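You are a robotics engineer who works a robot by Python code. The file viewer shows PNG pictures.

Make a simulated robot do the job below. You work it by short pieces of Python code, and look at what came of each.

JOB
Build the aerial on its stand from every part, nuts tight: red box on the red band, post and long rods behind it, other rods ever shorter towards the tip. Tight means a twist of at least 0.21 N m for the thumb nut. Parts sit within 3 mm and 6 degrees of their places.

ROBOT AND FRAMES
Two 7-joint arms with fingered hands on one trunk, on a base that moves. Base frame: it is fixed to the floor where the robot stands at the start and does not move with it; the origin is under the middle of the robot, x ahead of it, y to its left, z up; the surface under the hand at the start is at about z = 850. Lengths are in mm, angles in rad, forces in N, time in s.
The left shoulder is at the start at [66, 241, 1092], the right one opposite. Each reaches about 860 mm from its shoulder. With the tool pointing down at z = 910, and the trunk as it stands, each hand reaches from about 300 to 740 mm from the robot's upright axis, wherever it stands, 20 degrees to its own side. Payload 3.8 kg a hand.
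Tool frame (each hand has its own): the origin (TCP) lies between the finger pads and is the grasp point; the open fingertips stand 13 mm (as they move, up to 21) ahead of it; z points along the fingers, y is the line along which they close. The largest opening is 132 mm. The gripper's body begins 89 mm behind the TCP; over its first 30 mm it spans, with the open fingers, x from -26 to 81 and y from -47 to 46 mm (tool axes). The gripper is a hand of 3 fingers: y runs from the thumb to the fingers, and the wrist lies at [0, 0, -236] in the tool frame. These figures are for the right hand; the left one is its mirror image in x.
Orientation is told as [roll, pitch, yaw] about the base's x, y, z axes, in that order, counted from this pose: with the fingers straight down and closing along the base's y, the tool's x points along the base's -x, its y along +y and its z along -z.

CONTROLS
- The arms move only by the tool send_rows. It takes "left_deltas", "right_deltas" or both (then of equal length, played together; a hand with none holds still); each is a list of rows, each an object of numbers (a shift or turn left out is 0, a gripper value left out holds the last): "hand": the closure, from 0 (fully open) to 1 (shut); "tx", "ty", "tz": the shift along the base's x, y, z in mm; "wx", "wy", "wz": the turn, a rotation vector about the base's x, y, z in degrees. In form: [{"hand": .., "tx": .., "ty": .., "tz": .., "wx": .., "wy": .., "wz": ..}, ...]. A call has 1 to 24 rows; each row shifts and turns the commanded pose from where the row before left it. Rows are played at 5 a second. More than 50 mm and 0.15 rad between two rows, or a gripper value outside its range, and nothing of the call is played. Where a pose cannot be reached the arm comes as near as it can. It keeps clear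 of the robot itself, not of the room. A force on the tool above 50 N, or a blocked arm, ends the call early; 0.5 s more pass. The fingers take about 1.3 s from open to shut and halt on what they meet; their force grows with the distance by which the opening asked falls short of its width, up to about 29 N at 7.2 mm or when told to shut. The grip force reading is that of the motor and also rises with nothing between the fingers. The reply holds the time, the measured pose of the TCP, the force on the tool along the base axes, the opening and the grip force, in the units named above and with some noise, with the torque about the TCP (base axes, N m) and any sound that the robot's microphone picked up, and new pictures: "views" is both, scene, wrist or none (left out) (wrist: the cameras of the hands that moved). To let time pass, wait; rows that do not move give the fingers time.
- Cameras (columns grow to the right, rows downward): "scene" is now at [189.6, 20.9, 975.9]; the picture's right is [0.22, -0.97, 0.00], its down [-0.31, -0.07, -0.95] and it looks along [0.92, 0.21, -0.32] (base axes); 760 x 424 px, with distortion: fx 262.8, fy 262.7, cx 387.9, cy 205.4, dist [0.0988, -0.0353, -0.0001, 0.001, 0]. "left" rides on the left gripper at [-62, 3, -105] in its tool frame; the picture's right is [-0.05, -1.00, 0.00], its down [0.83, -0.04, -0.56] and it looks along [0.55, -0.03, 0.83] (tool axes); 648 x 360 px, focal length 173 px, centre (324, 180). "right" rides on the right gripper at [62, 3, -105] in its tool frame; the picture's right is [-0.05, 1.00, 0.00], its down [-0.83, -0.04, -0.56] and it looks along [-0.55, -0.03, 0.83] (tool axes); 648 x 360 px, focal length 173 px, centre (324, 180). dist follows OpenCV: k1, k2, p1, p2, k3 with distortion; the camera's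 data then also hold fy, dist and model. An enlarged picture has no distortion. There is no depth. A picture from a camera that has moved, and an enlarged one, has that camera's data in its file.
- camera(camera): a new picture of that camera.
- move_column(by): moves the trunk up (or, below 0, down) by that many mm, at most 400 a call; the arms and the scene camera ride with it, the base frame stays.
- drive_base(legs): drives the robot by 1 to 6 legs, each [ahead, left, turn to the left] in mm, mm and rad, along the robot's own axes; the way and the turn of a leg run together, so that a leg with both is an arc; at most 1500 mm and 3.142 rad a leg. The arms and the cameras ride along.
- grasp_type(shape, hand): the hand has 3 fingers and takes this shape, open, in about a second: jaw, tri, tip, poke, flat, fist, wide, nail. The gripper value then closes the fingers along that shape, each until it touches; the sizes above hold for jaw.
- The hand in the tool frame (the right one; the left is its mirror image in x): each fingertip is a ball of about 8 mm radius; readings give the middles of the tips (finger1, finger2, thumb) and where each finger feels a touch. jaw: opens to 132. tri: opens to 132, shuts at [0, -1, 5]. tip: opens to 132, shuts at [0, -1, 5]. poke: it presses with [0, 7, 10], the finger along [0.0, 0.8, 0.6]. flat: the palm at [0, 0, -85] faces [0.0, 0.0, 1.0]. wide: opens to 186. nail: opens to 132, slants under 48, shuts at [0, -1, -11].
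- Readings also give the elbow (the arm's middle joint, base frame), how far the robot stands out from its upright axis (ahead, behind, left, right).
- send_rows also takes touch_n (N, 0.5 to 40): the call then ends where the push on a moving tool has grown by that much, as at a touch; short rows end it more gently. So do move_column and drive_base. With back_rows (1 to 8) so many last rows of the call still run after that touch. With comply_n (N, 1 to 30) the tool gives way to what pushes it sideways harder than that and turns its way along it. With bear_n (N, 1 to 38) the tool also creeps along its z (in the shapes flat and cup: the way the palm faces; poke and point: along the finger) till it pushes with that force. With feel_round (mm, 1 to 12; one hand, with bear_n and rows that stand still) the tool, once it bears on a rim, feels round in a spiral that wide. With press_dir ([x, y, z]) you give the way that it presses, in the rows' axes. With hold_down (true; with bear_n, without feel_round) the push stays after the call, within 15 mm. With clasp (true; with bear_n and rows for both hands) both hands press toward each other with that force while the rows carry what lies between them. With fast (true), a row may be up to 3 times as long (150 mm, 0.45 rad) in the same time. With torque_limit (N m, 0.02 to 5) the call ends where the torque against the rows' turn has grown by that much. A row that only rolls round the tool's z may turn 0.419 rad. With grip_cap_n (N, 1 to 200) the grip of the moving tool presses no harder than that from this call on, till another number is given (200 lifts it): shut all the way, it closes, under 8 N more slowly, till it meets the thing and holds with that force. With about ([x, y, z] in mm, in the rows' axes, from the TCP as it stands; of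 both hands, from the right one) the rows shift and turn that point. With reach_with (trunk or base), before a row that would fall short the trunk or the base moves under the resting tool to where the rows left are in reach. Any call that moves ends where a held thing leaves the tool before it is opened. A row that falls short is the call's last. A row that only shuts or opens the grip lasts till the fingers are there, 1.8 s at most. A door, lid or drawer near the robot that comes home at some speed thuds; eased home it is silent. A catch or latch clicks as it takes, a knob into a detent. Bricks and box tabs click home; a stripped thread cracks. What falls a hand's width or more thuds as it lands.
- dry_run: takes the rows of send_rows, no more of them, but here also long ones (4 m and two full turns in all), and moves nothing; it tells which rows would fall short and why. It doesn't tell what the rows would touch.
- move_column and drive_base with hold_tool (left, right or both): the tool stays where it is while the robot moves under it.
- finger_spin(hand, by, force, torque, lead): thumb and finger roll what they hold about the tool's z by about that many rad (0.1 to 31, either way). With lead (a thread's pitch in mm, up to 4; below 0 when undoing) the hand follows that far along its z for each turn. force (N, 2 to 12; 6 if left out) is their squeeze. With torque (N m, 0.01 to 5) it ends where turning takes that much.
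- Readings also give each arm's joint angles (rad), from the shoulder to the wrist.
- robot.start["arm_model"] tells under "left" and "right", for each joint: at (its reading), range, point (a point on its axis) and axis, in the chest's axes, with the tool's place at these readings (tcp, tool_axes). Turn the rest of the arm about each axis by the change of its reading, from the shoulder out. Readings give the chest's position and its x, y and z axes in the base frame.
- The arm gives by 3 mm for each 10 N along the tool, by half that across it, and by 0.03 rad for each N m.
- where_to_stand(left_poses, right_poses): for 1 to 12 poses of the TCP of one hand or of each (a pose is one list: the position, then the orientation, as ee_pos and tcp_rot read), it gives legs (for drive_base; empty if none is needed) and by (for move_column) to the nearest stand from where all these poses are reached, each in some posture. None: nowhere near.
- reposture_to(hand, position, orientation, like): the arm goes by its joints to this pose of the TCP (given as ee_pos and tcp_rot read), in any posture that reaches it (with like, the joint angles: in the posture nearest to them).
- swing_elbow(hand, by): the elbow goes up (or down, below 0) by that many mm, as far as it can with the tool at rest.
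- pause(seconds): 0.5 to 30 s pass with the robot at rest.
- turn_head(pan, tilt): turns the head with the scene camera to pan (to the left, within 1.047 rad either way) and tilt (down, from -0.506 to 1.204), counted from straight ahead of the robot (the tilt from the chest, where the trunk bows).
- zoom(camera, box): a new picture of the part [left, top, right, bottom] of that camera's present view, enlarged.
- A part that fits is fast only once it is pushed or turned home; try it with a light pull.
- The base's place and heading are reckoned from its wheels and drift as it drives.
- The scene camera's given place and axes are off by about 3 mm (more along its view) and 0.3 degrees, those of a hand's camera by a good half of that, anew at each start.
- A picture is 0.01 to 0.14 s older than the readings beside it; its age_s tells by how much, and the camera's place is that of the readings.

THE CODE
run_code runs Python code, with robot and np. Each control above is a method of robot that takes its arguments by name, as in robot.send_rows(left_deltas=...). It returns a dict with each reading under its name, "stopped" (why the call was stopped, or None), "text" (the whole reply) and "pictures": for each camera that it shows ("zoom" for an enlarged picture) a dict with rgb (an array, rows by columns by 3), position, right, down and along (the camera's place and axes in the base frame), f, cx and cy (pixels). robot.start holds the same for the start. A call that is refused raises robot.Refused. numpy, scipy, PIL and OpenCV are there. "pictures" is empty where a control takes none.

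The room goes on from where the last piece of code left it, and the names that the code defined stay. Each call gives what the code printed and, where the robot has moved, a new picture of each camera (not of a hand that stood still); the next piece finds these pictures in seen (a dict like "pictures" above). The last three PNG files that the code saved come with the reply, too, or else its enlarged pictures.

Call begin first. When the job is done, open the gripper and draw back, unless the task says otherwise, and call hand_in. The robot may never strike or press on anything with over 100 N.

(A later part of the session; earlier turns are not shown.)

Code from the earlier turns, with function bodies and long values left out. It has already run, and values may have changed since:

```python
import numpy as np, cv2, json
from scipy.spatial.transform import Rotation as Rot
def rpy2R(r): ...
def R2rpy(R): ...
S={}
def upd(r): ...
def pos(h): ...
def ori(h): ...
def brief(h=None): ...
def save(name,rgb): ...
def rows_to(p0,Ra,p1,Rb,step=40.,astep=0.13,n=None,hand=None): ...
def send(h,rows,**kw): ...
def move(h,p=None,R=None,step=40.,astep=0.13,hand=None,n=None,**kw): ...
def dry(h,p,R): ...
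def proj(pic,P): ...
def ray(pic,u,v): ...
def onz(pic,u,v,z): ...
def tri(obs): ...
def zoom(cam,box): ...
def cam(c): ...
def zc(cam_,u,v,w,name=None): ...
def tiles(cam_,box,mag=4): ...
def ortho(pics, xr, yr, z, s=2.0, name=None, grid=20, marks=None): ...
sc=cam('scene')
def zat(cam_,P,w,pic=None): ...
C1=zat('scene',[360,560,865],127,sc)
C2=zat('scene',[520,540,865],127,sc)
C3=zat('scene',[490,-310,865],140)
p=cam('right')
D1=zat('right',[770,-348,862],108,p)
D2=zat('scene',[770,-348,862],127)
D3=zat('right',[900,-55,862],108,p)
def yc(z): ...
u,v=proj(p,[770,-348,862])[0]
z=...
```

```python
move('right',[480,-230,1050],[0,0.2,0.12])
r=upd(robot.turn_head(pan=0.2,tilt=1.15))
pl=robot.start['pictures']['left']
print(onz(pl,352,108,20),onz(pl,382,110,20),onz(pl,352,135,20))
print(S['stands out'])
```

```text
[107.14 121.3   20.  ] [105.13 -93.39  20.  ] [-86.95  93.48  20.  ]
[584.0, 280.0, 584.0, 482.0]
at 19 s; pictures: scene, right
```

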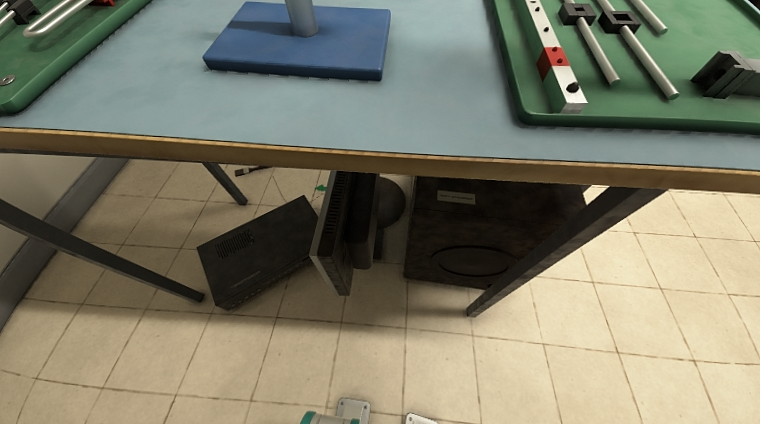

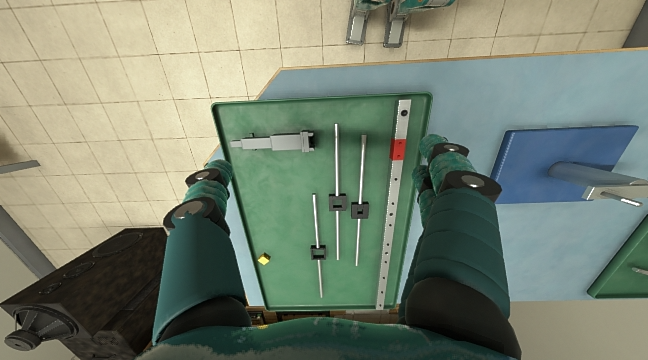

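```python
r=upd(robot.drive_base(legs=[[40,30,0.125]]))
print(r['text'])
upd(robot.turn_head(pan=0.1,tilt=0.5))
upd(robot.pause(seconds=1))
E1=zat('scene',[515,184,930],190)
save('a.png',E1['rgb'])
```

```text
time_s: 20.4
left_ee_pos: [530.6, 596.6, 1079.2]
left_tcp_rot: [-0.001, -0.452, 0.122]
left_contact_force: [0.4, -0.4, 0.2]
left_ft_torque: [0.03, -0.01, 0.0]
left_finger_gap: 132.2
left_finger_force: 0.1
left_shape: jaw
left_fingertips: [[-12.4, 73.8, 5.6], [12.4, 74.2, 5.2], [0.0, -75.8, 4.6]]
left_joint angles: [-0.826, 2.45, 0.565, 1.201, -0.726, 0.852, -1.672]
left_elbow: [146.3, 506.9, 1352.2]
right_ee_pos: [540.8, -138.5, 1049.7]
right_tcp_rot: [0.003, 0.195, 0.246]
right_contact_force: [0.2, -0.4, 0.0]
right_ft_torque: [0.02, -0.01, -0.01]
right_finger_gap: 131.9
right_finger_force: 0.1
right_shape: jaw
right_fingertips: [[11.2, 74.3, 5.2], [-11.7, 74.0, 5.1], [-0.1, -75.3, 3.7]]
right_joint angles: [1.688, 1.035, -1.307, 1.442, 1.873, -1.778, -0.904]
right_elbow: [378.4, -338.4, 1260.2]
trunk travel left (down, up): [-481.0, 1.0]
robot x, y, heading: [42.4, 32.4, 0.124]
stands out: [583.0, 280.0, 583.0, 483.0]
chest position: [21.5, 27.9, 1183.6]
chest axes: [[0.9845, 0.1228, -0.1251], [-0.1237, 0.9923, 0.0006], [0.1242, 0.0149, 0.9921]]
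head pan, tilt: [0.199, 1.0]
at 23 s; pictures: scene, right, left, a.png
```

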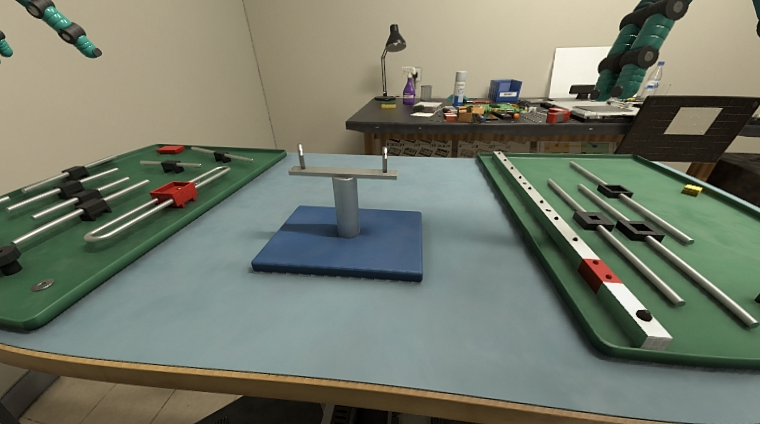

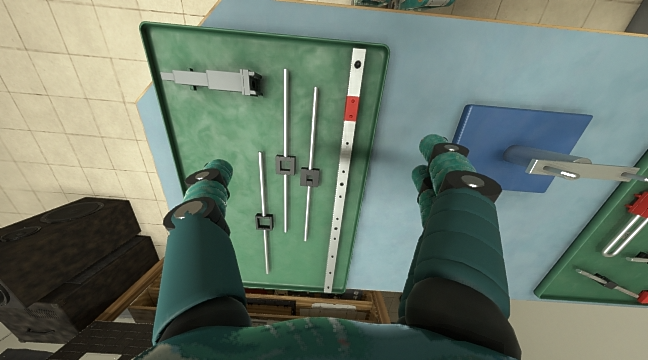

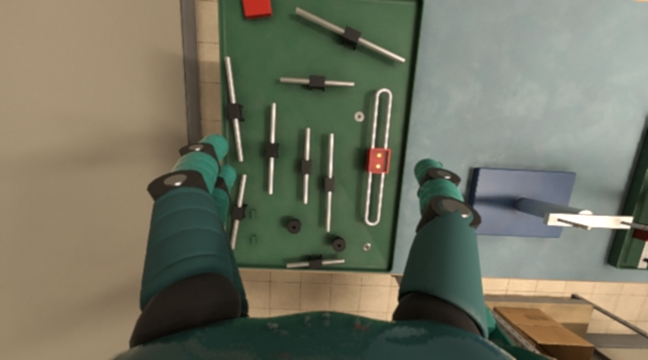

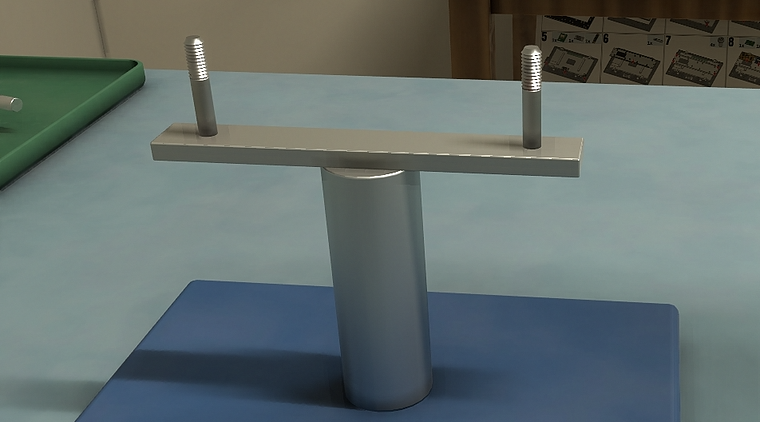

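```python
TL2=tiles('left',[215,0,430,290],5)
ortho(TL2,(290,830),(400,830),876,2,'o2.png');
TH=0.125
move('right',[660,-82,985],[0,0.0,TH]); upd(robot.pause(seconds=1)); brief('right')
```

```text
right pos [658.5, -79.2, 985.8] rot [-0.002, -0.001, 0.124] F [0.8, -1.0, -0.2] T [0.01, -0.03, 0.0] gap 131.9 gf 0.1 stopped None
at 25 s; pictures: scene, right, o2.png
```

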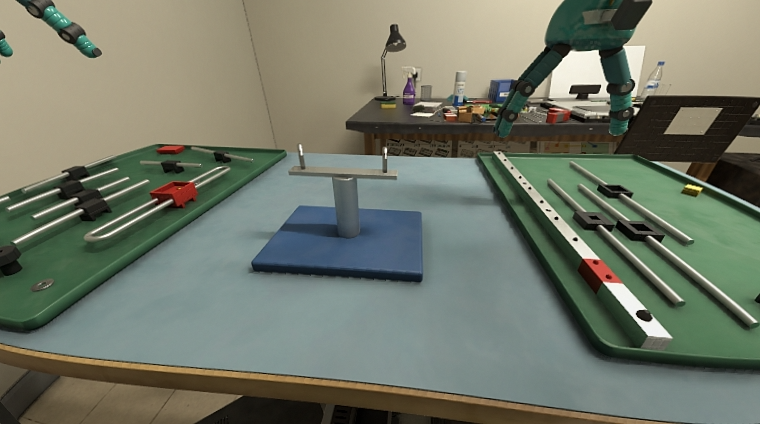

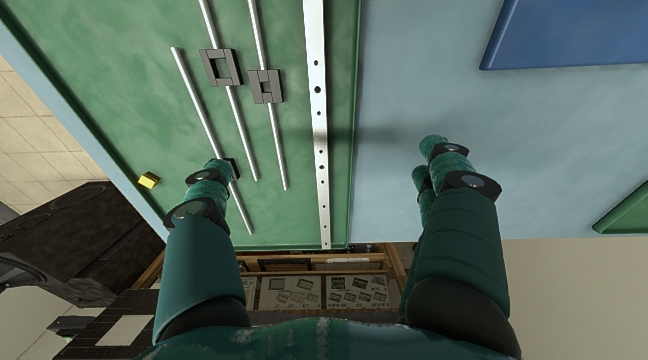

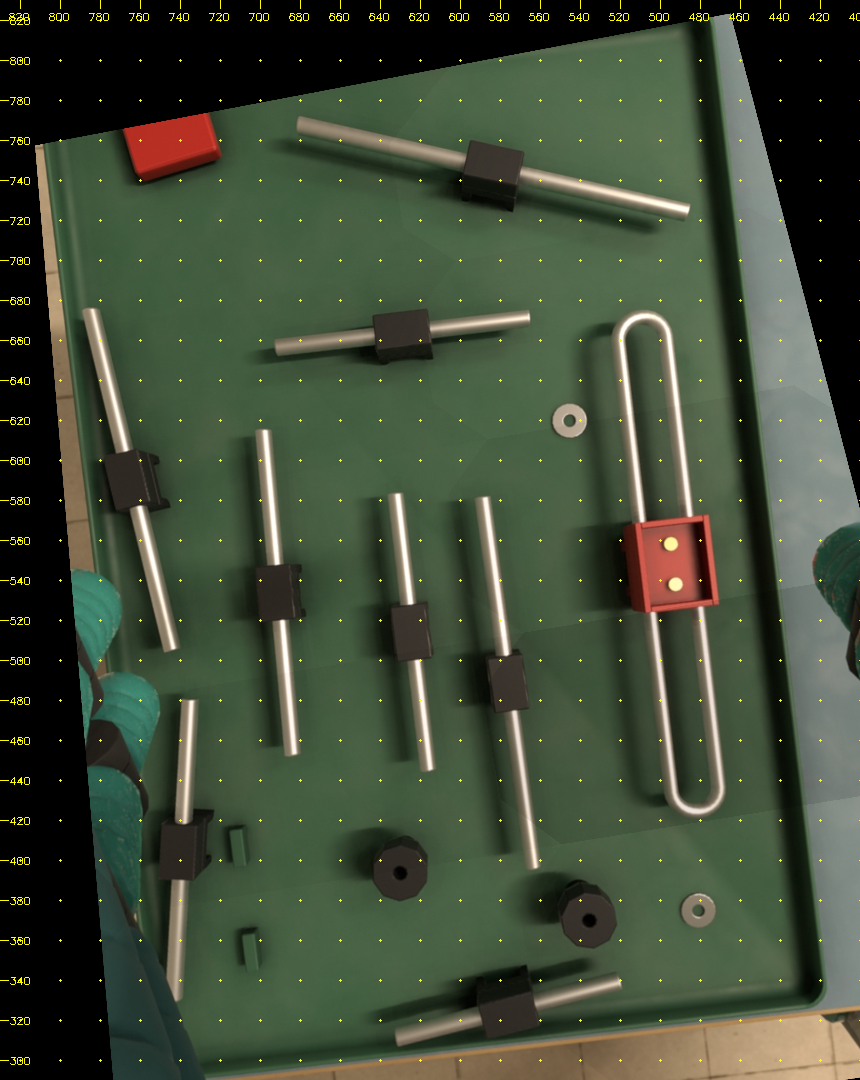

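```python
import pickle
BF=np.array([[547,-95.5],[597.5,-89.5],[622.3,-87],[648.5,-83.5],[699,-77.5],[723.5,-75],[750,-71.5]])
def settle(t=1.0): return upd(robot.pause(seconds=t))
def snap(cam_,pts,w=108):
    p=cam(cam_);out=[]
    W,H=(760,424) if cam_=='scene' else (648,360)
    for P in pts:
        u,v=proj(p,P)[0]
        if (np.array(P)-p['position'])@p['along']>0 and 8<u<W-8 and 8<v<H-8:
            z=zat(cam_,P,w,p)
            if cam_!='scene': z['tcp']=pos(cam_);z['R']=ori(cam_)
            out.append(z)
        else: out.append(None)
    return out
views=[]
poses=[([660,-82,985],[0,0,TH]),([660,-82,920],[0,0,TH]),([650,-82,930],[0,0,TH+0.8]),([650,-82,930],[0,0,TH+1.57]),([640,-82,990],[0,0,TH+1.57]),([650,-82,930],[0,0,TH-0.8]),([650,-82,930],[0,0,TH-1.5]),([600,-82,940],[0,-0.3,TH]),([620,-82,960],[0,0.25,TH])]
for P,o in poses:
    t=dry('right',P,o)
    if 'every row' not in t: print(P,o,t[:200]); continue
    move('right',P,o); settle(1.5)
    views.append(snap('right',[list(b)+[870] for b in BF]))
    brief('right')
def sheet(ims,name,cols=4):
    h=max(i.shape[0] for i in ims);w=max(i.shape[1] for i in ims)
    rows=int(np.ceil(len(ims)/cols));o=np.zeros((rows*h,cols*w,3),np.uint8)
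    for k,i in enumerate(ims): o[(k//cols)*h:(k//cols)*h+i.shape[0],(k%cols)*w:(k%cols)*w+i.shape[1]]=i
    save(name,o)
ims=[]
for v in views:
    for b,z in zip(BF,v):
        ims.append(ortho([z],(b[0]-12,b[0]+12),(b[1]-12,b[1]+12),870,5,grid=0) if z else np.zeros((120,120,3),np.uint8))
sheet(ims,'a.png',7)
```

```text
right pos [662.0, -83.0, 985.1] rot [-0.002, -0.001, 0.126] F [-0.6, 0.5, -0.8] T [-0.01, -0.02, 0.02] gap 131.9 gf 0.0 stopped None
right pos [659.6, -84.5, 919.9] rot [-0.002, -0.001, 0.124] F [0.3, 1.0, -0.8] T [-0.01, 0.0, 0.0] gap 131.9 gf 0.1 stopped None
right pos [649.3, -82.6, 929.5] rot [0.007, 0.005, 0.929] F [0.8, 0.1, 0.4] T [0.01, 0.02, -0.03] gap 131.9 gf 0.0 stopped None
right pos [650.8, -82.0, 929.6] rot [-0.001, 0.0, 1.696] F [-0.2, 0.2, -0.2] T [-0.01, 0.04, 0.0] gap 131.9 gf 0.1 stopped None
right pos [640.0, -80.3, 990.3] rot [-0.001, 0.0, 1.696] F [-0.7, 0.5, -0.2] T [0.03, 0.01, -0.01] gap 131.9 gf 0.1 stopped None
right pos [649.1, -82.8, 929.6] rot [-0.004, -0.002, -0.679] F [-0.1, -0.4, -0.4] T [-0.03, 0.0, -0.01] gap 131.9 gf 0.1 stopped None
right pos [649.7, -82.3, 930.2] rot [0.0, 0.003, -1.374] F [0.5, -0.1, -0.3] T [-0.01, 0.01, -0.02] gap 131.9 gf 0.0 stopped None
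right pos [600.3, -82.1, 940.0] rot [0.007, -0.303, 0.124] F [-0.2, -0.3, -0.3] T [-0.01, -0.03, 0.0] gap 131.9 gf 0.0 stopped None
right pos [619.7, -81.5, 959.8] rot [0.001, 0.249, 0.128] F [-0.4, 0.5, 0.2] T [-0.01, 0.0, -0.03] gap 131.9 gf 0.1 stopped None
at 54 s; pictures: scene, right, a.png
```

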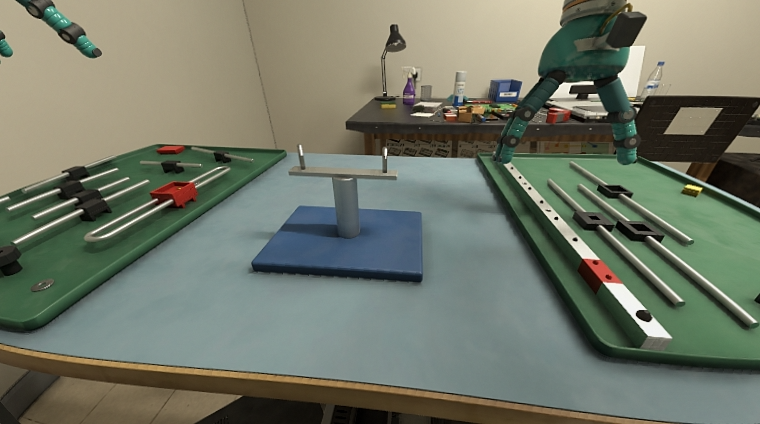

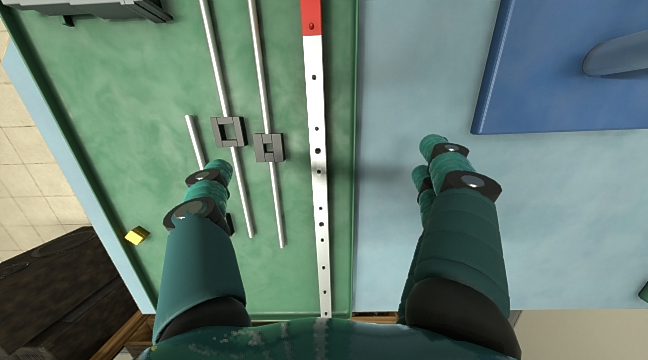

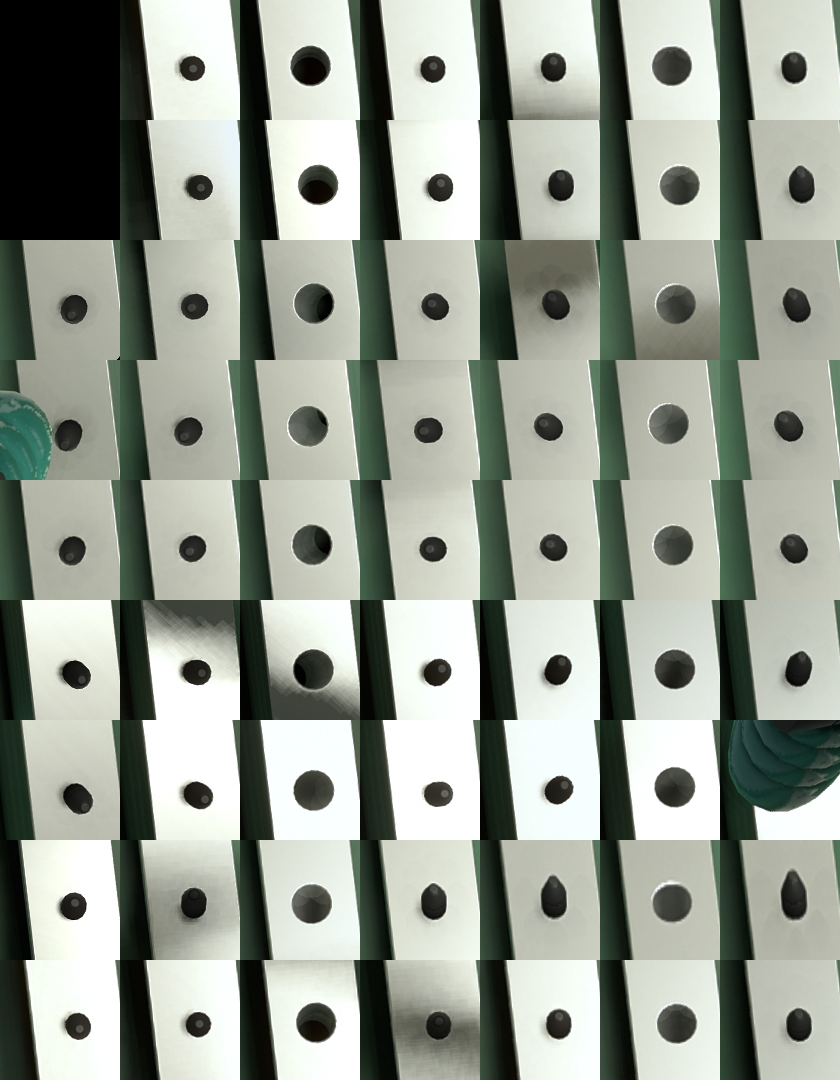

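```python
from scipy.optimize import least_squares
from scipy import ndimage as ndi
def circfit(z,c,zz,r0,search=3.0,s=10,sign=1,dr=1.0):
    W=r0+search+3
    im=ortho([z],(c[0]-W,c[0]+W),(c[1]-W,c[1]+W),zz,s,grid=0).astype(float)
    g=ndi.gaussian_filter(im.mean(2),1.5)
    gy,gx=np.gradient(g)
    ang=np.linspace(0,2*np.pi,72,endpoint=False)
    def score(p):
        u=p[0]+p[2]*np.cos(ang);v=p[1]+p[2]*np.sin(ang)
        d=ndi.map_coordinates(gx,[v,u],order=1)*np.cos(ang)+ndi.map_coordinates(gy,[v,u],order=1)*np.sin(ang)
        d=d*sign if sign else np.abs(d)
        return np.mean(np.sign(d)*np.sqrt(np.abs(d)))
    c0=W*s-0.5;best=(-1e9,None)
    for du in np.arange(-search*s,search*s+1,3):
        for dv in np.arange(-search*s,search*s+1,3):
            sc_=score([c0+du,c0+dv,r0*s])
            if sc_>best[0]: best=(sc_,[c0+du,c0+dv,r0*s])
    from scipy.optimize import minimize
    o=minimize(lambda p:-score(p)+max(0,abs(p[2]-r0*s)-dr*s),best[1],method='Nelder-Mead',options=dict(initial_simplex=np.array(best[1])+np.vstack([np.zeros(3),2*np.eye(3)])))
    p=o.x
    return np.array([c[0]+W-(p[1]+.5)/s,c[1]+W-(p[0]+.5)/s,zz]),p[2]/s,-o.fun
obs=[]
for i,v in enumerate(views):
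    for j,k in enumerate((2,5)):
        P,r_,q=circfit(v[k],BF[k]+[-1,-2],870,4.0)
        obs.append((i,j,v[k],proj(v[k],P)[0]));print(i,j,P,round(r_,2),round(q,2))
def corr(pic,x):
    # x: shift (3, camera axes), turn (3, camera axes)
    C=np.stack([pic['right'],pic['down'],pic['along']],1)
    C2=C@Rot.from_rotvec(x[3:6]).as_matrix()
    q=dict(pic);q['position']=pic['position']+C@x[:3];q['right'],q['down'],q['along']=C2.T
    return q
def res(x):
    out=[]
    for i,j,z,uv in obs:
        P=np.array([x[6+2*j],x[7+2*j],x[10]]);q=corr(z,x[:6])
        o,d=ray(q,*uv);e=(P-o)-d*((P-o)@d);out+=list(e/0.15)
    return np.r_[out,x[:3]/2.0,x[3:6]/0.003]
o=least_squares(res,np.r_[np.zeros(6),BF[2],BF[5],870],x_scale=[1,1,1,.01,.01,.01,1,1,1,1,1])
print(np.round(o.x,4).tolist(),np.abs(o.fun[:-6]).max()*.15,np.std(o.fun[:-6])*.15)
print(np.sqrt(np.diag(np.linalg.inv(o.jac.T@o.jac))).round(4).tolist())
```

```text
0 0 [621.12 -89.12 870.  ] 3.99 6.26
0 1 [722.28 -77.38 870.  ] 3.93 5.68
1 0 [621.32 -90.63 870.  ] 3.99 6.22
1 1 [722.4  -78.94 870.  ] 3.91 5.39
2 0 [621.6  -89.86 870.  ] 3.95 5.29
2 1 [722.61 -78.2  870.  ] 3.88 4.3
3 0 [621.04 -88.67 870.  ] 3.98 5.14
3 1 [722.67 -76.77 870.  ] 3.94 4.87
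4 0 [621.33 -89.46 870.  ] 3.95 5.47
4 1 [722.43 -77.7  870.  ] 3.92 5.2
5 0 [620.39 -89.71 870.  ] 4.0 5.74
5 1 [721.63 -77.98 870.  ] 3.96 5.8
6 0 [620.18 -89.76 870.  ] 4.03 6.19
6 1 [722.05 -77.97 870.  ] 4.02 6.21
7 0 [621.51 -89.35 870.  ] 3.96 5.67
7 1 [722.85 -77.45 870.  ] 3.83 4.69
8 0 [621.77 -90.25 870.  ] 3.96 6.27
8 1 [722.76 -78.38 870.  ] 3.93 5.6
[2.1755, -0.6745, 1.454, -0.0007, -0.007, -0.0055, 621.1682, -89.2563, 721.5128, -77.39, 870.1824] 0.711591599014378 0.24895761088135762
[0.2545, 0.2872, 0.4172, 0.0011, 0.0013, 0.0015, 0.0765, 0.0719, 0.1753, 0.1418, 0.335]
at 54 s; pictures: none, as the robot has not moved
```

```python
def res(x):
    out=[]
    for i,j,z,uv in obs:
        P=np.array([x[6+2*j],x[7+2*j],x[10]])+x[11+3*i:14+3*i];q=corr(z,x[:6])
        o,d=ray(q,*uv);e=(P-o)-d*((P-o)@d);out+=list(e/0.1)
    return np.r_[out,x[:3]/1.5,x[3:6]/0.002,x[11:]/0.4]
o=least_squares(res,np.r_[np.zeros(6),BF[2],BF[5],870,np.zeros(27)],x_scale=[1,1,1,.01,.01,.01]+[1]*32)
print(np.round(o.x[:11],4).tolist());print(o.x[11:].reshape(-1,3))
print(np.sqrt(np.diag(np.linalg.inv(o.jac.T@o.jac)))[:11].round(4).tolist())
for i,v in enumerate(views):
    z=v[2];print(i,z['R'].T@(z['position']-z['tcp']),np.round(z['R'].T@z['along'],4).tolist())
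move('right',[560,0,1040],[0,0,TH+0.7])
print(dry('right',[513,184,1030],[0,0,TH+np.pi/2]))
print(dry('right',[513,184,945],[0,0,TH+np.pi/2]))
```

```text
[0.7591, -0.6004, 0.7961, -0.0011, -0.001, -0.001, 621.0583, -89.2997, 721.7106, -77.5425, 870.2319]
[[ 0.08  0.62  0.04]
 [ 0.17 -0.77 -0.31]
 [ 0.09 -0.36 -0.34]
 [-0.24  0.24  0.37]
 [-0.11 -0.24 -0.07]
 [-0.28  0.13 -0.22]
 [-0.06  0.16  0.52]
 [-0.04  0.52  0.13]
 [ 0.39 -0.32 -0.1 ]]
[0.3246, 0.6005, 0.9193, 0.0014, 0.0016, 0.0018, 0.2037, 0.1851, 0.4111, 0.2336, 0.9927]
0 [  63.52    3.61 -105.47] [-0.5561, -0.0284, 0.8306]
1 [  60.96    3.07 -103.77] [-0.5549, -0.028, 0.8314]
2 [  61.67    4.21 -103.77] [-0.5547, -0.0299, 0.8314]
3 [  59.83    5.81 -104.81] [-0.555, -0.0305, 0.8312]
4 [  62.36    5.73 -104.81] [-0.5539, -0.0298, 0.8321]
5 [  61.99    2.46 -104.33] [-0.5558, -0.0293, 0.8308]
6 [  61.88    1.67 -104.51] [-0.5553, -0.0281, 0.8312]
7 [  63.35    4.13 -105.27] [-0.5544, -0.0298, 0.8317]
8 [  61.69    3.22 -103.07] [-0.5544, -0.0308, 0.8317]
every row is in reach
right fingertips at the last pose, as now bent (base frame): [[440.0, 162.0, 1027.0], [437.0, 186.0, 1027.0], [587.0, 192.0, 1027.0]]
every row is in reach
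right fingertips at the last pose, as now bent (base frame): [[440.0, 162.0, 942.0], [437.0, 186.0, 942.0], [587.0, 192.0, 942.0]]
at 56 s; pictures: scene, right
```

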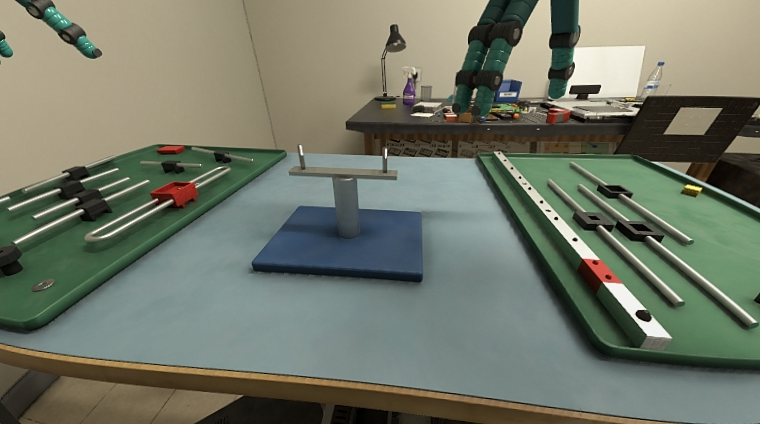

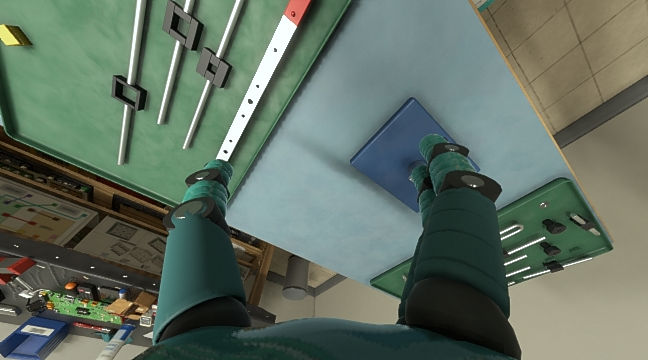

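```python
r=move('right',[513,184,1030],[0,0,TH+np.pi/2])
for i in range(8):
    p=cam('right')
    print(S['time_s'],S['right_ee_pos'],S['right_tcp_rot'],ori('right').T@(p['position']-pos('right')),S['chest position'],S['robot x, y, heading'])
    settle(0.5)
```

```text
57.4 [512.2, 183.5, 1030.3] [0.011, 0.006, 1.688] [  62.98    3.56 -104.79] [20.6, 29.8, 1182.5] [42.5, 32.6, 0.124]
57.9 [512.3, 183.1, 1030.2] [0.009, 0.006, 1.686] [  61.05    5.12 -104.99] [20.7, 29.7, 1182.5] [42.5, 32.6, 0.124]
58.4 [512.4, 183.0, 1030.2] [0.008, 0.006, 1.686] [  61.15    5.02 -105.  ] [20.7, 29.7, 1182.5] [42.5, 32.6, 0.124]
58.9 [513.2, 182.1, 1030.5] [0.008, 0.006, 1.686] [  60.16    5.71 -104.7 ] [20.7, 29.7, 1182.5] [42.5, 32.6, 0.124]
59.4 [513.2, 182.2, 1030.5] [0.008, 0.006, 1.686] [  60.26    5.72 -104.7 ] [20.7, 29.7, 1182.5] [42.5, 32.6, 0.124]
59.9 [513.2, 182.2, 1030.5] [0.008, 0.006, 1.686] [  60.26    5.72 -104.7 ] [20.7, 29.7, 1182.5] [42.5, 32.6, 0.124]
60.4 [513.2, 182.2, 1030.5] [0.008, 0.006, 1.686] [  60.26    5.72 -104.7 ] [20.7, 29.7, 1182.5] [42.5, 32.6, 0.124]
60.9 [513.2, 182.2, 1030.5] [0.008, 0.006, 1.686] [  60.26    5.72 -104.7 ] [20.7, 29.7, 1182.5] [42.5, 32.6, 0.124]
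at 61 s; pictures: scene, right
```

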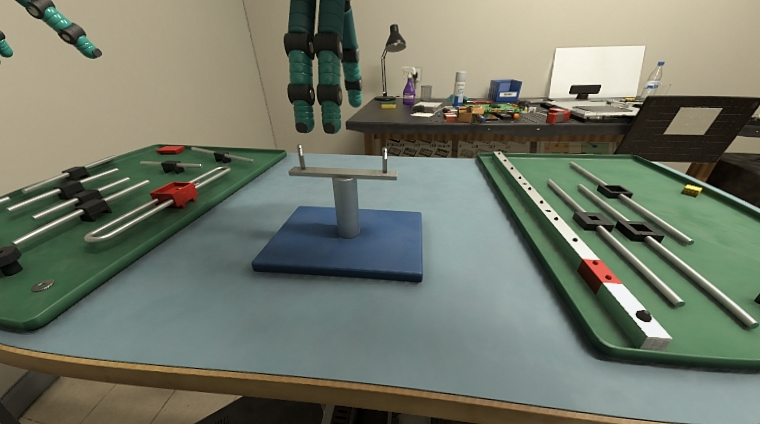

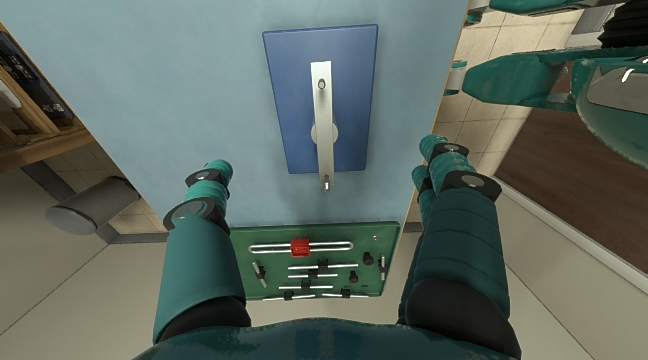

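```python
st=[[519,133,960],[507,235,960]]
SV=[snap('right',st)]
move('right',[513,184,985],[0,0,TH+np.pi/2]); settle(1)
SV.append(snap('right',st))
SV.append(snap('scene',st,127))
def crop(z,P,w=160,h=200,k=2):
    u,v=proj(z,P)[0];u0=int(u-w/2);v0=int(v-h/2)
    M=np.array([[k,0,-k*u0+(k-1)/2],[0,k,-k*v0+(k-1)/2]],float)
    q=dict(z);q['rgb']=cv2.warpAffine(np.ascontiguousarray(z['rgb']),M,(w*k,h*k),flags=cv2.INTER_CUBIC)
    q['f']=z['f']*k;q['cx']=(z['cx']-u0)*k;q['cy']=(z['cy']-v0)*k
    if 'fy' in z:q['fy']=z['fy']*k
    return q
def ticks(im,step=50):
    im=np.ascontiguousarray(im).copy();h,w=im.shape[:2]
    for u in range(0,w,step):
        for v in range(0,h,step): cv2.circle(im,(u,v),1,(255,255,0),-1)
        cv2.putText(im,str(u),(u+2,10),0,0.33,(255,255,0),1)
    for v in range(step,h,step): cv2.putText(im,str(v),(2,v-2),0,0.33,(255,255,0),1)
    return im
CR=[[crop(z,np.array(P)-[0,0,10],150,200) for z,P in zip(v,st)] for v in SV]
sheet([ticks(CR[i][j]['rgb']) for j in range(2) for i in range(3)],'a.png',3)
```

```text
at 63 s; pictures: scene, right, a.png
```

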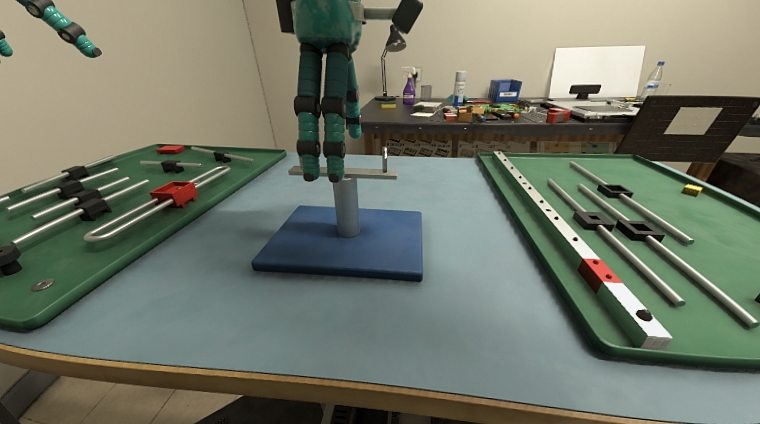

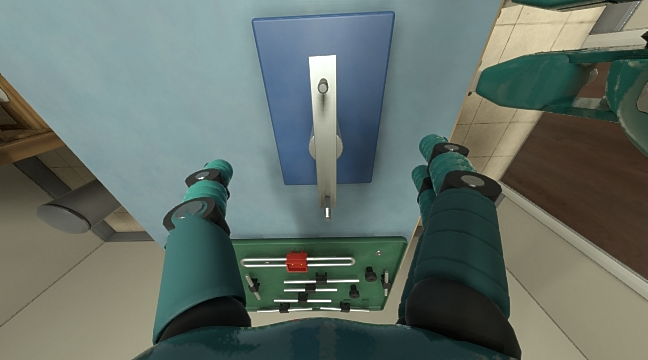

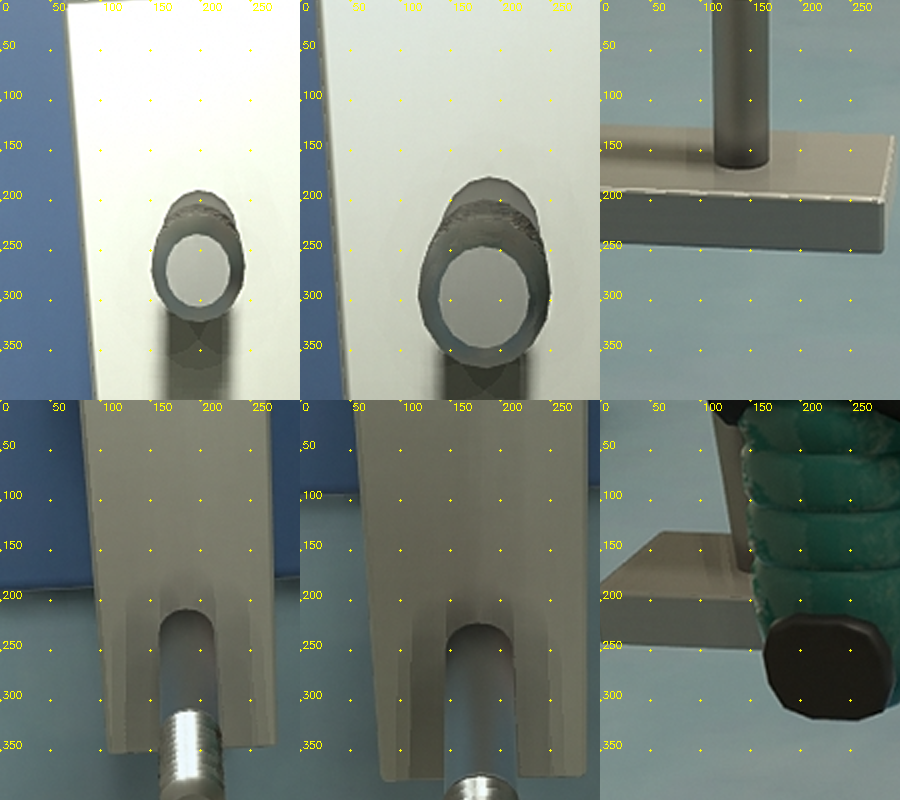

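```python
print(tri([(CR[0][0],198,270),(CR[1][0],184,297),(E1,531,47.5)]))
print(tri([(CR[0][0],198,270),(E1,531,47.5)]))
print(tri([(CR[1][0],184,297),(E1,531,47.5)]))
print('base1',tri([(CR[1][0],189,235),(CR[2][0],141,160),(E1,532,146)]))
print('base2',tri([(CR[1][1],180,250),(CR[0][1],187,230),(E1,207,132)]))
CR2=[crop(SV[i][1],[510,235,982],150,200) for i in range(2)]
sheet([ticks(c['rgb']) for c in CR2],'a.png',2)
```

```text
(array([515.91, 134.09, 984.92]), [0.91, 0.65, 0.64])
(array([515.28, 133.94, 985.1 ]), [0.65, 0.65])
(array([516.61, 133.93, 984.71]), [0.32, 0.32])
base1 (array([516.68, 133.75, 955.14]), [0.45, 0.21, 0.25])
base2 (array([504.25, 233.21, 956.86]), [1.13, 1.11, 1.9])
at 63 s; pictures: a.png
```

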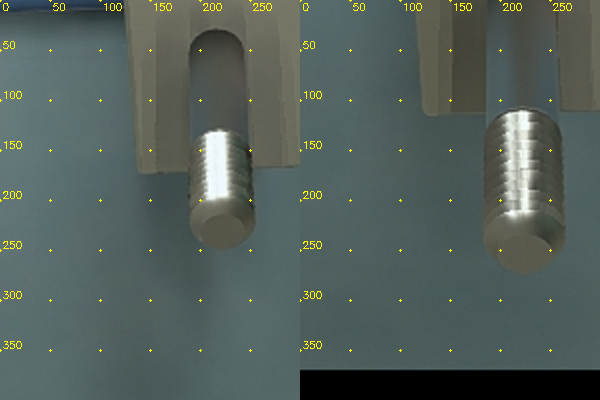

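```python
print(tri([(CR2[0],223,230),(CR2[1],225,254),(E1,193,38.5)]))
for c,uv in ((CR2[0],(223,230)),(CR2[1],(225,254)),(CR[0][0],(198,270)),(CR[1][0],(184,297))): print(onz(c,*uv,985))
CAMOFF={'right':np.array([61.8,3.6,-104.4]),'left':np.array([-61.8,3.,-104.5])}
move('right',[513,184,1050],[0,0,TH+np.pi/2])
move('right',[600,20,1050],[0,0,TH+0.6])
H1=np.array([621.1,-89.3]);H2=np.array([722.2,-77.5])
bc=(H1+H2)/2;byaw=np.arctan2(*(H2-H1)[::-1]);print(bc,byaw)
move('right',[bc[0],bc[1],960],[0,0,byaw])
print(dry('right',[bc[0],bc[1],865],[0,0,byaw]))
r=send('right',[{'hand':0.65}]);settle(1);print(r['text'])
```

```text
(array([504.37, 233.44, 986.14]), [1.46, 1.51, 2.7])
[503.34 235.74 985.  ]
[504.42 236.84 985.  ]
[515.14 134.59 985.  ]
[516.54 134.21 985.  ]
[671.65 -83.4 ] 0.11619041847478605
every row is in reach
right fingertips at the last pose, as now bent (base frame): [[650.0, -11.0, 861.0], [674.0, -8.0, 861.0], [679.0, -158.0, 862.0]]
time_s: 70.1
left_ee_pos: [531.2, 597.7, 1078.4]
left_tcp_rot: [0.0, -0.448, 0.124]
left_contact_force: [0.0, -0.4, 0.7]
left_mean force: [0.11, 0.03, 0.02]
left_ft_torque: [-0.02, -0.03, -0.02]
left_finger_gap: 132.2
left_finger_force: 0.1
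left_shape: jaw
left_fingertips: [[-12.4, 73.8, 5.6], [12.4, 74.2, 5.2], [0.0, -75.8, 4.6]]
left_joint angles: [-0.819, 2.449, 0.564, 1.203, -0.728, 0.853, -1.67]
left_elbow: [147.4, 506.0, 1351.7]
right_ee_pos: [671.5, -82.9, 959.0]
right_tcp_rot: [-0.002, 0.002, 0.117]
right_contact_force: [0.8, 0.1, -0.2]
right_mean force: [0.08, 0.02, 0.12]
right_ft_torque: [0.0, -0.01, 0.02]
right_finger_gap: 44.7
right_finger_force: 0.1
right_shape: jaw
right_fingertips: [[11.7, 29.1, 4.5], [-12.3, 28.2, 5.0], [0.3, -31.9, 3.7]]
right_joint angles: [1.662, 0.667, -1.445, 0.846, 1.731, -1.492, -1.052]
right_elbow: [415.2, -235.3, 1212.2]
right joints allow a turn about the tool's z of: [4.014, -1.92]
trunk travel left (down, up): [-481.0, 1.0]
robot x, y, heading: [42.5, 32.6, 0.124]
stands out: [664.0, 280.0, 584.0, 382.0]
chest position: [21.8, 30.0, 1182.7]
chest axes: [[0.9841, 0.1228, -0.1284], [-0.1238, 0.9923, 0.0], [0.1274, 0.0159, 0.9917]]
head pan, tilt: [0.099, 0.499]
at 71 s; pictures: scene, right
```

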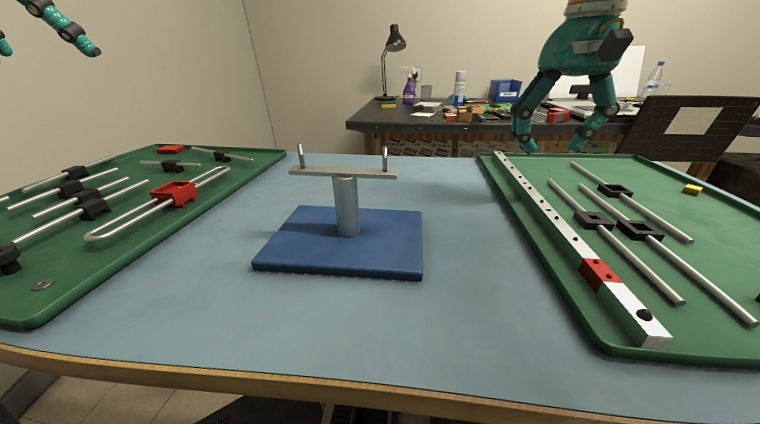

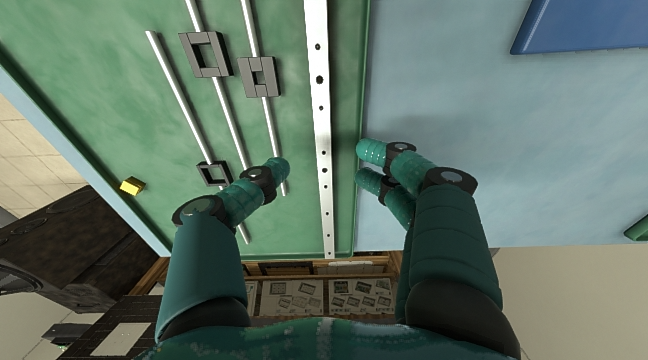

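```python
send('right',[{'hand':0.73}])
move('right',[bc[0],bc[1],890],[0,0,byaw]); settle(0.5)
move('right',[bc[0],bc[1],867],[0,0,byaw],step=4,touch_n=4); settle(0.5); brief('right'); print(S['right_fingertips'])
def tcpc(h):
    p=cam(h); return p['position']-ori(h)@CAMOFF[h]
print(tcpc('right'))
z=zat('scene',[bc[0],bc[1],870],150);save('a.png',z['rgb'])
```

```text
STOPPED: stopped in row 7 (right hand): the force on the tool changed by as much as was asked; the commanded pose now lies on the row's line, as far along as the tool got
right pos [673.0, -83.9, 868.3] rot [-0.001, 0.004, 0.114] F [-0.1, 0.4, 0.2] T [-0.01, 0.01, 0.03] gap 35.5 gf 0.1 stopped None
[[12.1, 26.1, 5.1], [-12.0, 26.4, 4.2], [0.5, -26.8, 4.3]]
[670.3  -83.1  869.96]
at 77 s; pictures: scene, right, a.png
```

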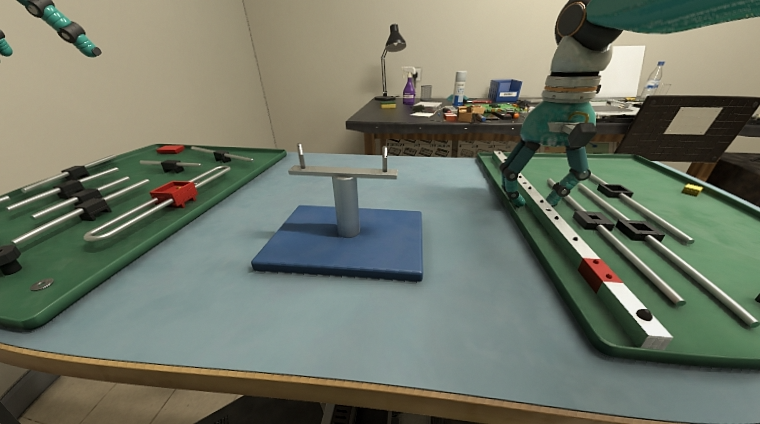

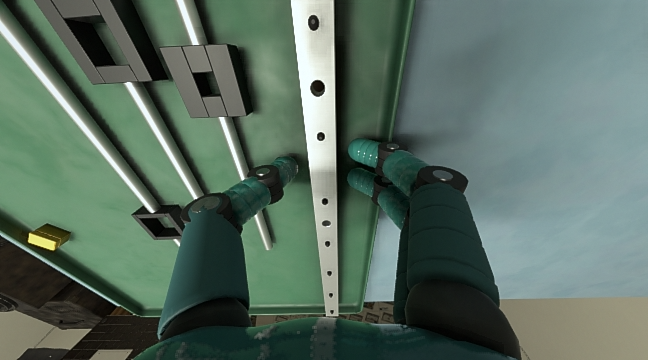

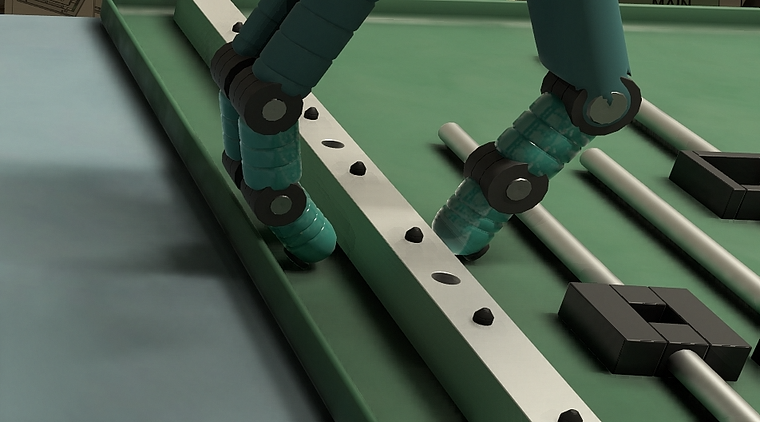

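```python
send('right',[{'tz':0.8}])
r=send('right',[{'hand':1.0}]); settle(0.5); brief('right'); print(S['right_fingertips'])
send('right',[{'tz':4}]*5); r=settle(1); brief('right'); print(S['right_mean force'])
print([l for l in r['text'].split('\n') if 'touch' in l or 'sound' in l])
```

```text
right pos [672.9, -84.2, 868.1] rot [-0.003, 0.005, 0.114] F [-0.2, 0.6, -0.1] T [0.0, 0.02, 0.02] gap 13.9 gf 29.1 stopped None
[[11.3, 15.3, 5.6], [-12.5, 15.3, 4.4], [-0.3, -13.5, 2.7]]
right pos [673.8, -84.5, 889.2] rot [-0.001, 0.004, 0.114] F [-0.1, 0.3, -1.5] T [-0.03, 0.0, -0.02] gap 13.7 gf 28.6 stopped None
[-0.39, -0.19, -1.02]
['right_touch: [[11.3, 10.2, 4.8], [-11.6, 10.0, 4.4], [-0.2, -7.7, 4.4]]']
at 81 s; pictures: scene, right
```

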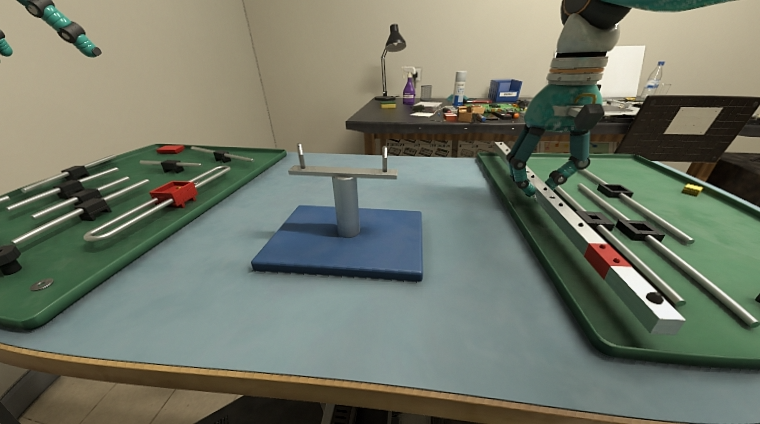

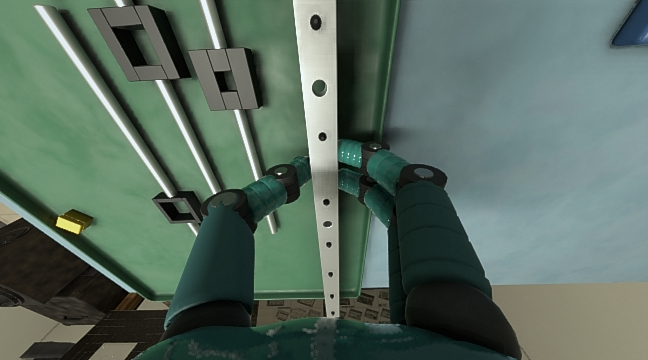

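```python
move('right',[672,-83,1030],[0,0,byaw],step=20)
SY=1.689
move('right',[510,185.3,1025],[0,0,SY],step=20,astep=0.07); settle(1.5); brief('right')
hp=[[516,134.3,1027],[504,236.2,1027]]
v=snap('right',hp)
s1=zat('scene',[510,185,1000],220)
save('a.png',s1['rgb'])
for z,P in zip(v,hp):
    for zz in (1025,1027,1029): print(circfit(z,P,zz,4.0,search=4))
sheet([z['rgb'] for z in v],'b.png',2)
```

```text
right pos [511.4, 184.3, 1025.7] rot [0.007, -0.004, 1.693] F [-1.0, 0.1, -1.0] T [0.02, 0.0, 0.02] gap 13.8 gf 28.8 stopped None
(array([ 517.74,  133.79, 1025.  ]), np.float64(4.184424251170036), np.float64(5.570050609731459))
(array([ 517.71,  133.59, 1027.  ]), np.float64(4.103780138337811), np.float64(5.589317201115121))
(array([ 517.68,  133.36, 1029.  ]), np.float64(4.0252431590876885), np.float64(5.57984643636566))
(array([ 504.84,  240.54, 1025.  ]), np.float64(4.031009519351208), np.float64(3.162124148270707))
(array([ 505.05,  238.29, 1027.  ]), np.float64(3.960002702505105), np.float64(3.169971759385862))
(array([ 505.27,  236.07, 1029.  ]), np.float64(3.883809244316585), np.float64(3.1745251469996023))
at 90 s; pictures: scene, right, a.png, b.png
```

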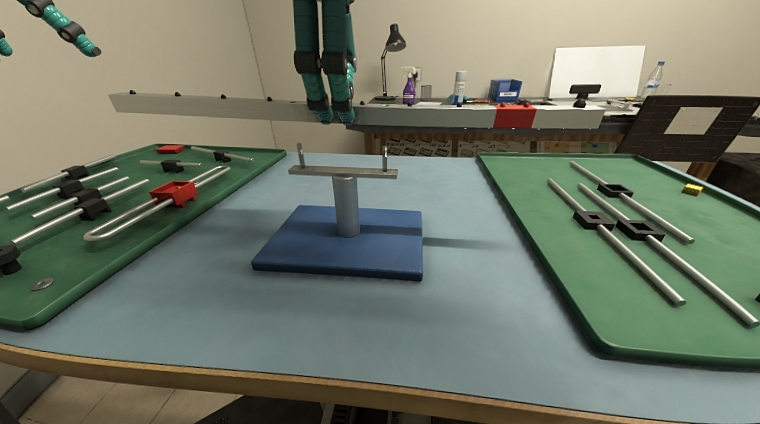

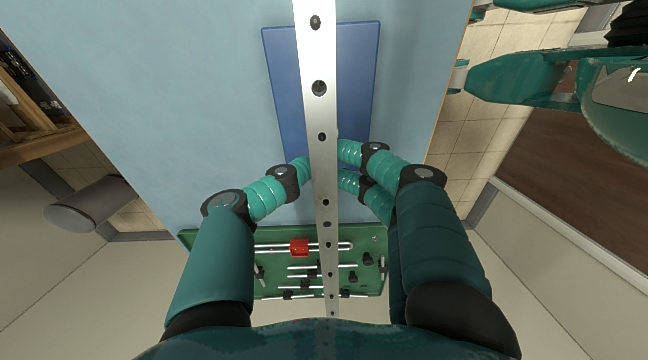

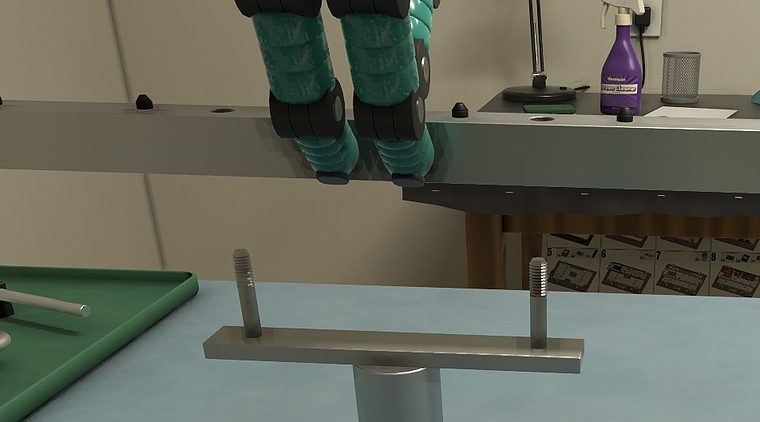

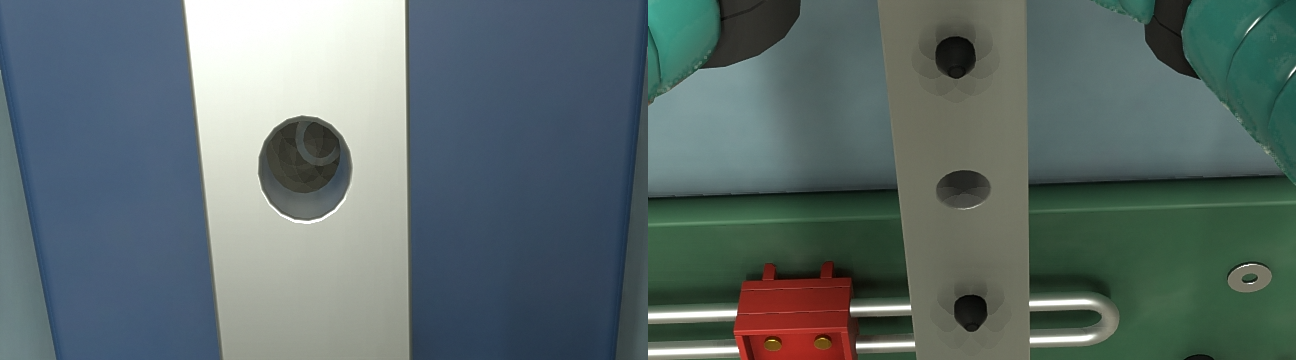

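```python
def nudge(h,d=(0,0,0),w=(0,0,0),n=1,hand=None,**kw):
    row=dict(tx=d[0]/n,ty=d[1]/n,tz=d[2]/n,wx=np.degrees(w[0])/n,wy=np.degrees(w[1])/n,wz=np.degrees(w[2])/n)
    row={k:float(v) for k,v in row.items()}
    if hand is not None: row['hand']=hand
    return send(h,[dict(row) for i in range(n)],**kw)
def extra(r):
    ls=[l for l in r['text'].split('\n') if any(w in l for w in('touch:','sound','heard','click','microphone','roll','felt'))]
    if ls: print(ls)
nudge('right',[-1.5,0.6,-21],n=4); settle(1.5); brief('right')
hp=[[516,134.3,1007.5],[504,236.2,1007.5]]
v=snap('right',hp)
for z,P in zip(v,hp): print(circfit(z,P,1007.5,4.0,search=4))
s=snap('scene',[[516,134.3,995],[504,236.2,995]],127)
sheet([crop(v[0],hp[0],150,150,2)['rgb']]+[crop(s[i],[*hp[i][:2],992],150,150,2)['rgb'] for i in (1,0)],'a.png',3)
```

```text
right pos [511.1, 184.0, 1004.4] rot [0.007, -0.003, 1.691] F [0.1, 0.3, -0.9] T [-0.02, -0.02, 0.02] gap 13.9 gf 28.9 stopped None
(array([ 516.78,  133.64, 1007.5 ]), np.float64(3.982059761319243), np.float64(5.445200022700651))
(array([ 504.38,  234.82, 1007.5 ]), np.float64(3.826705793771864), np.float64(3.193715955764089))
at 92 s; pictures: scene, right, a.png
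```

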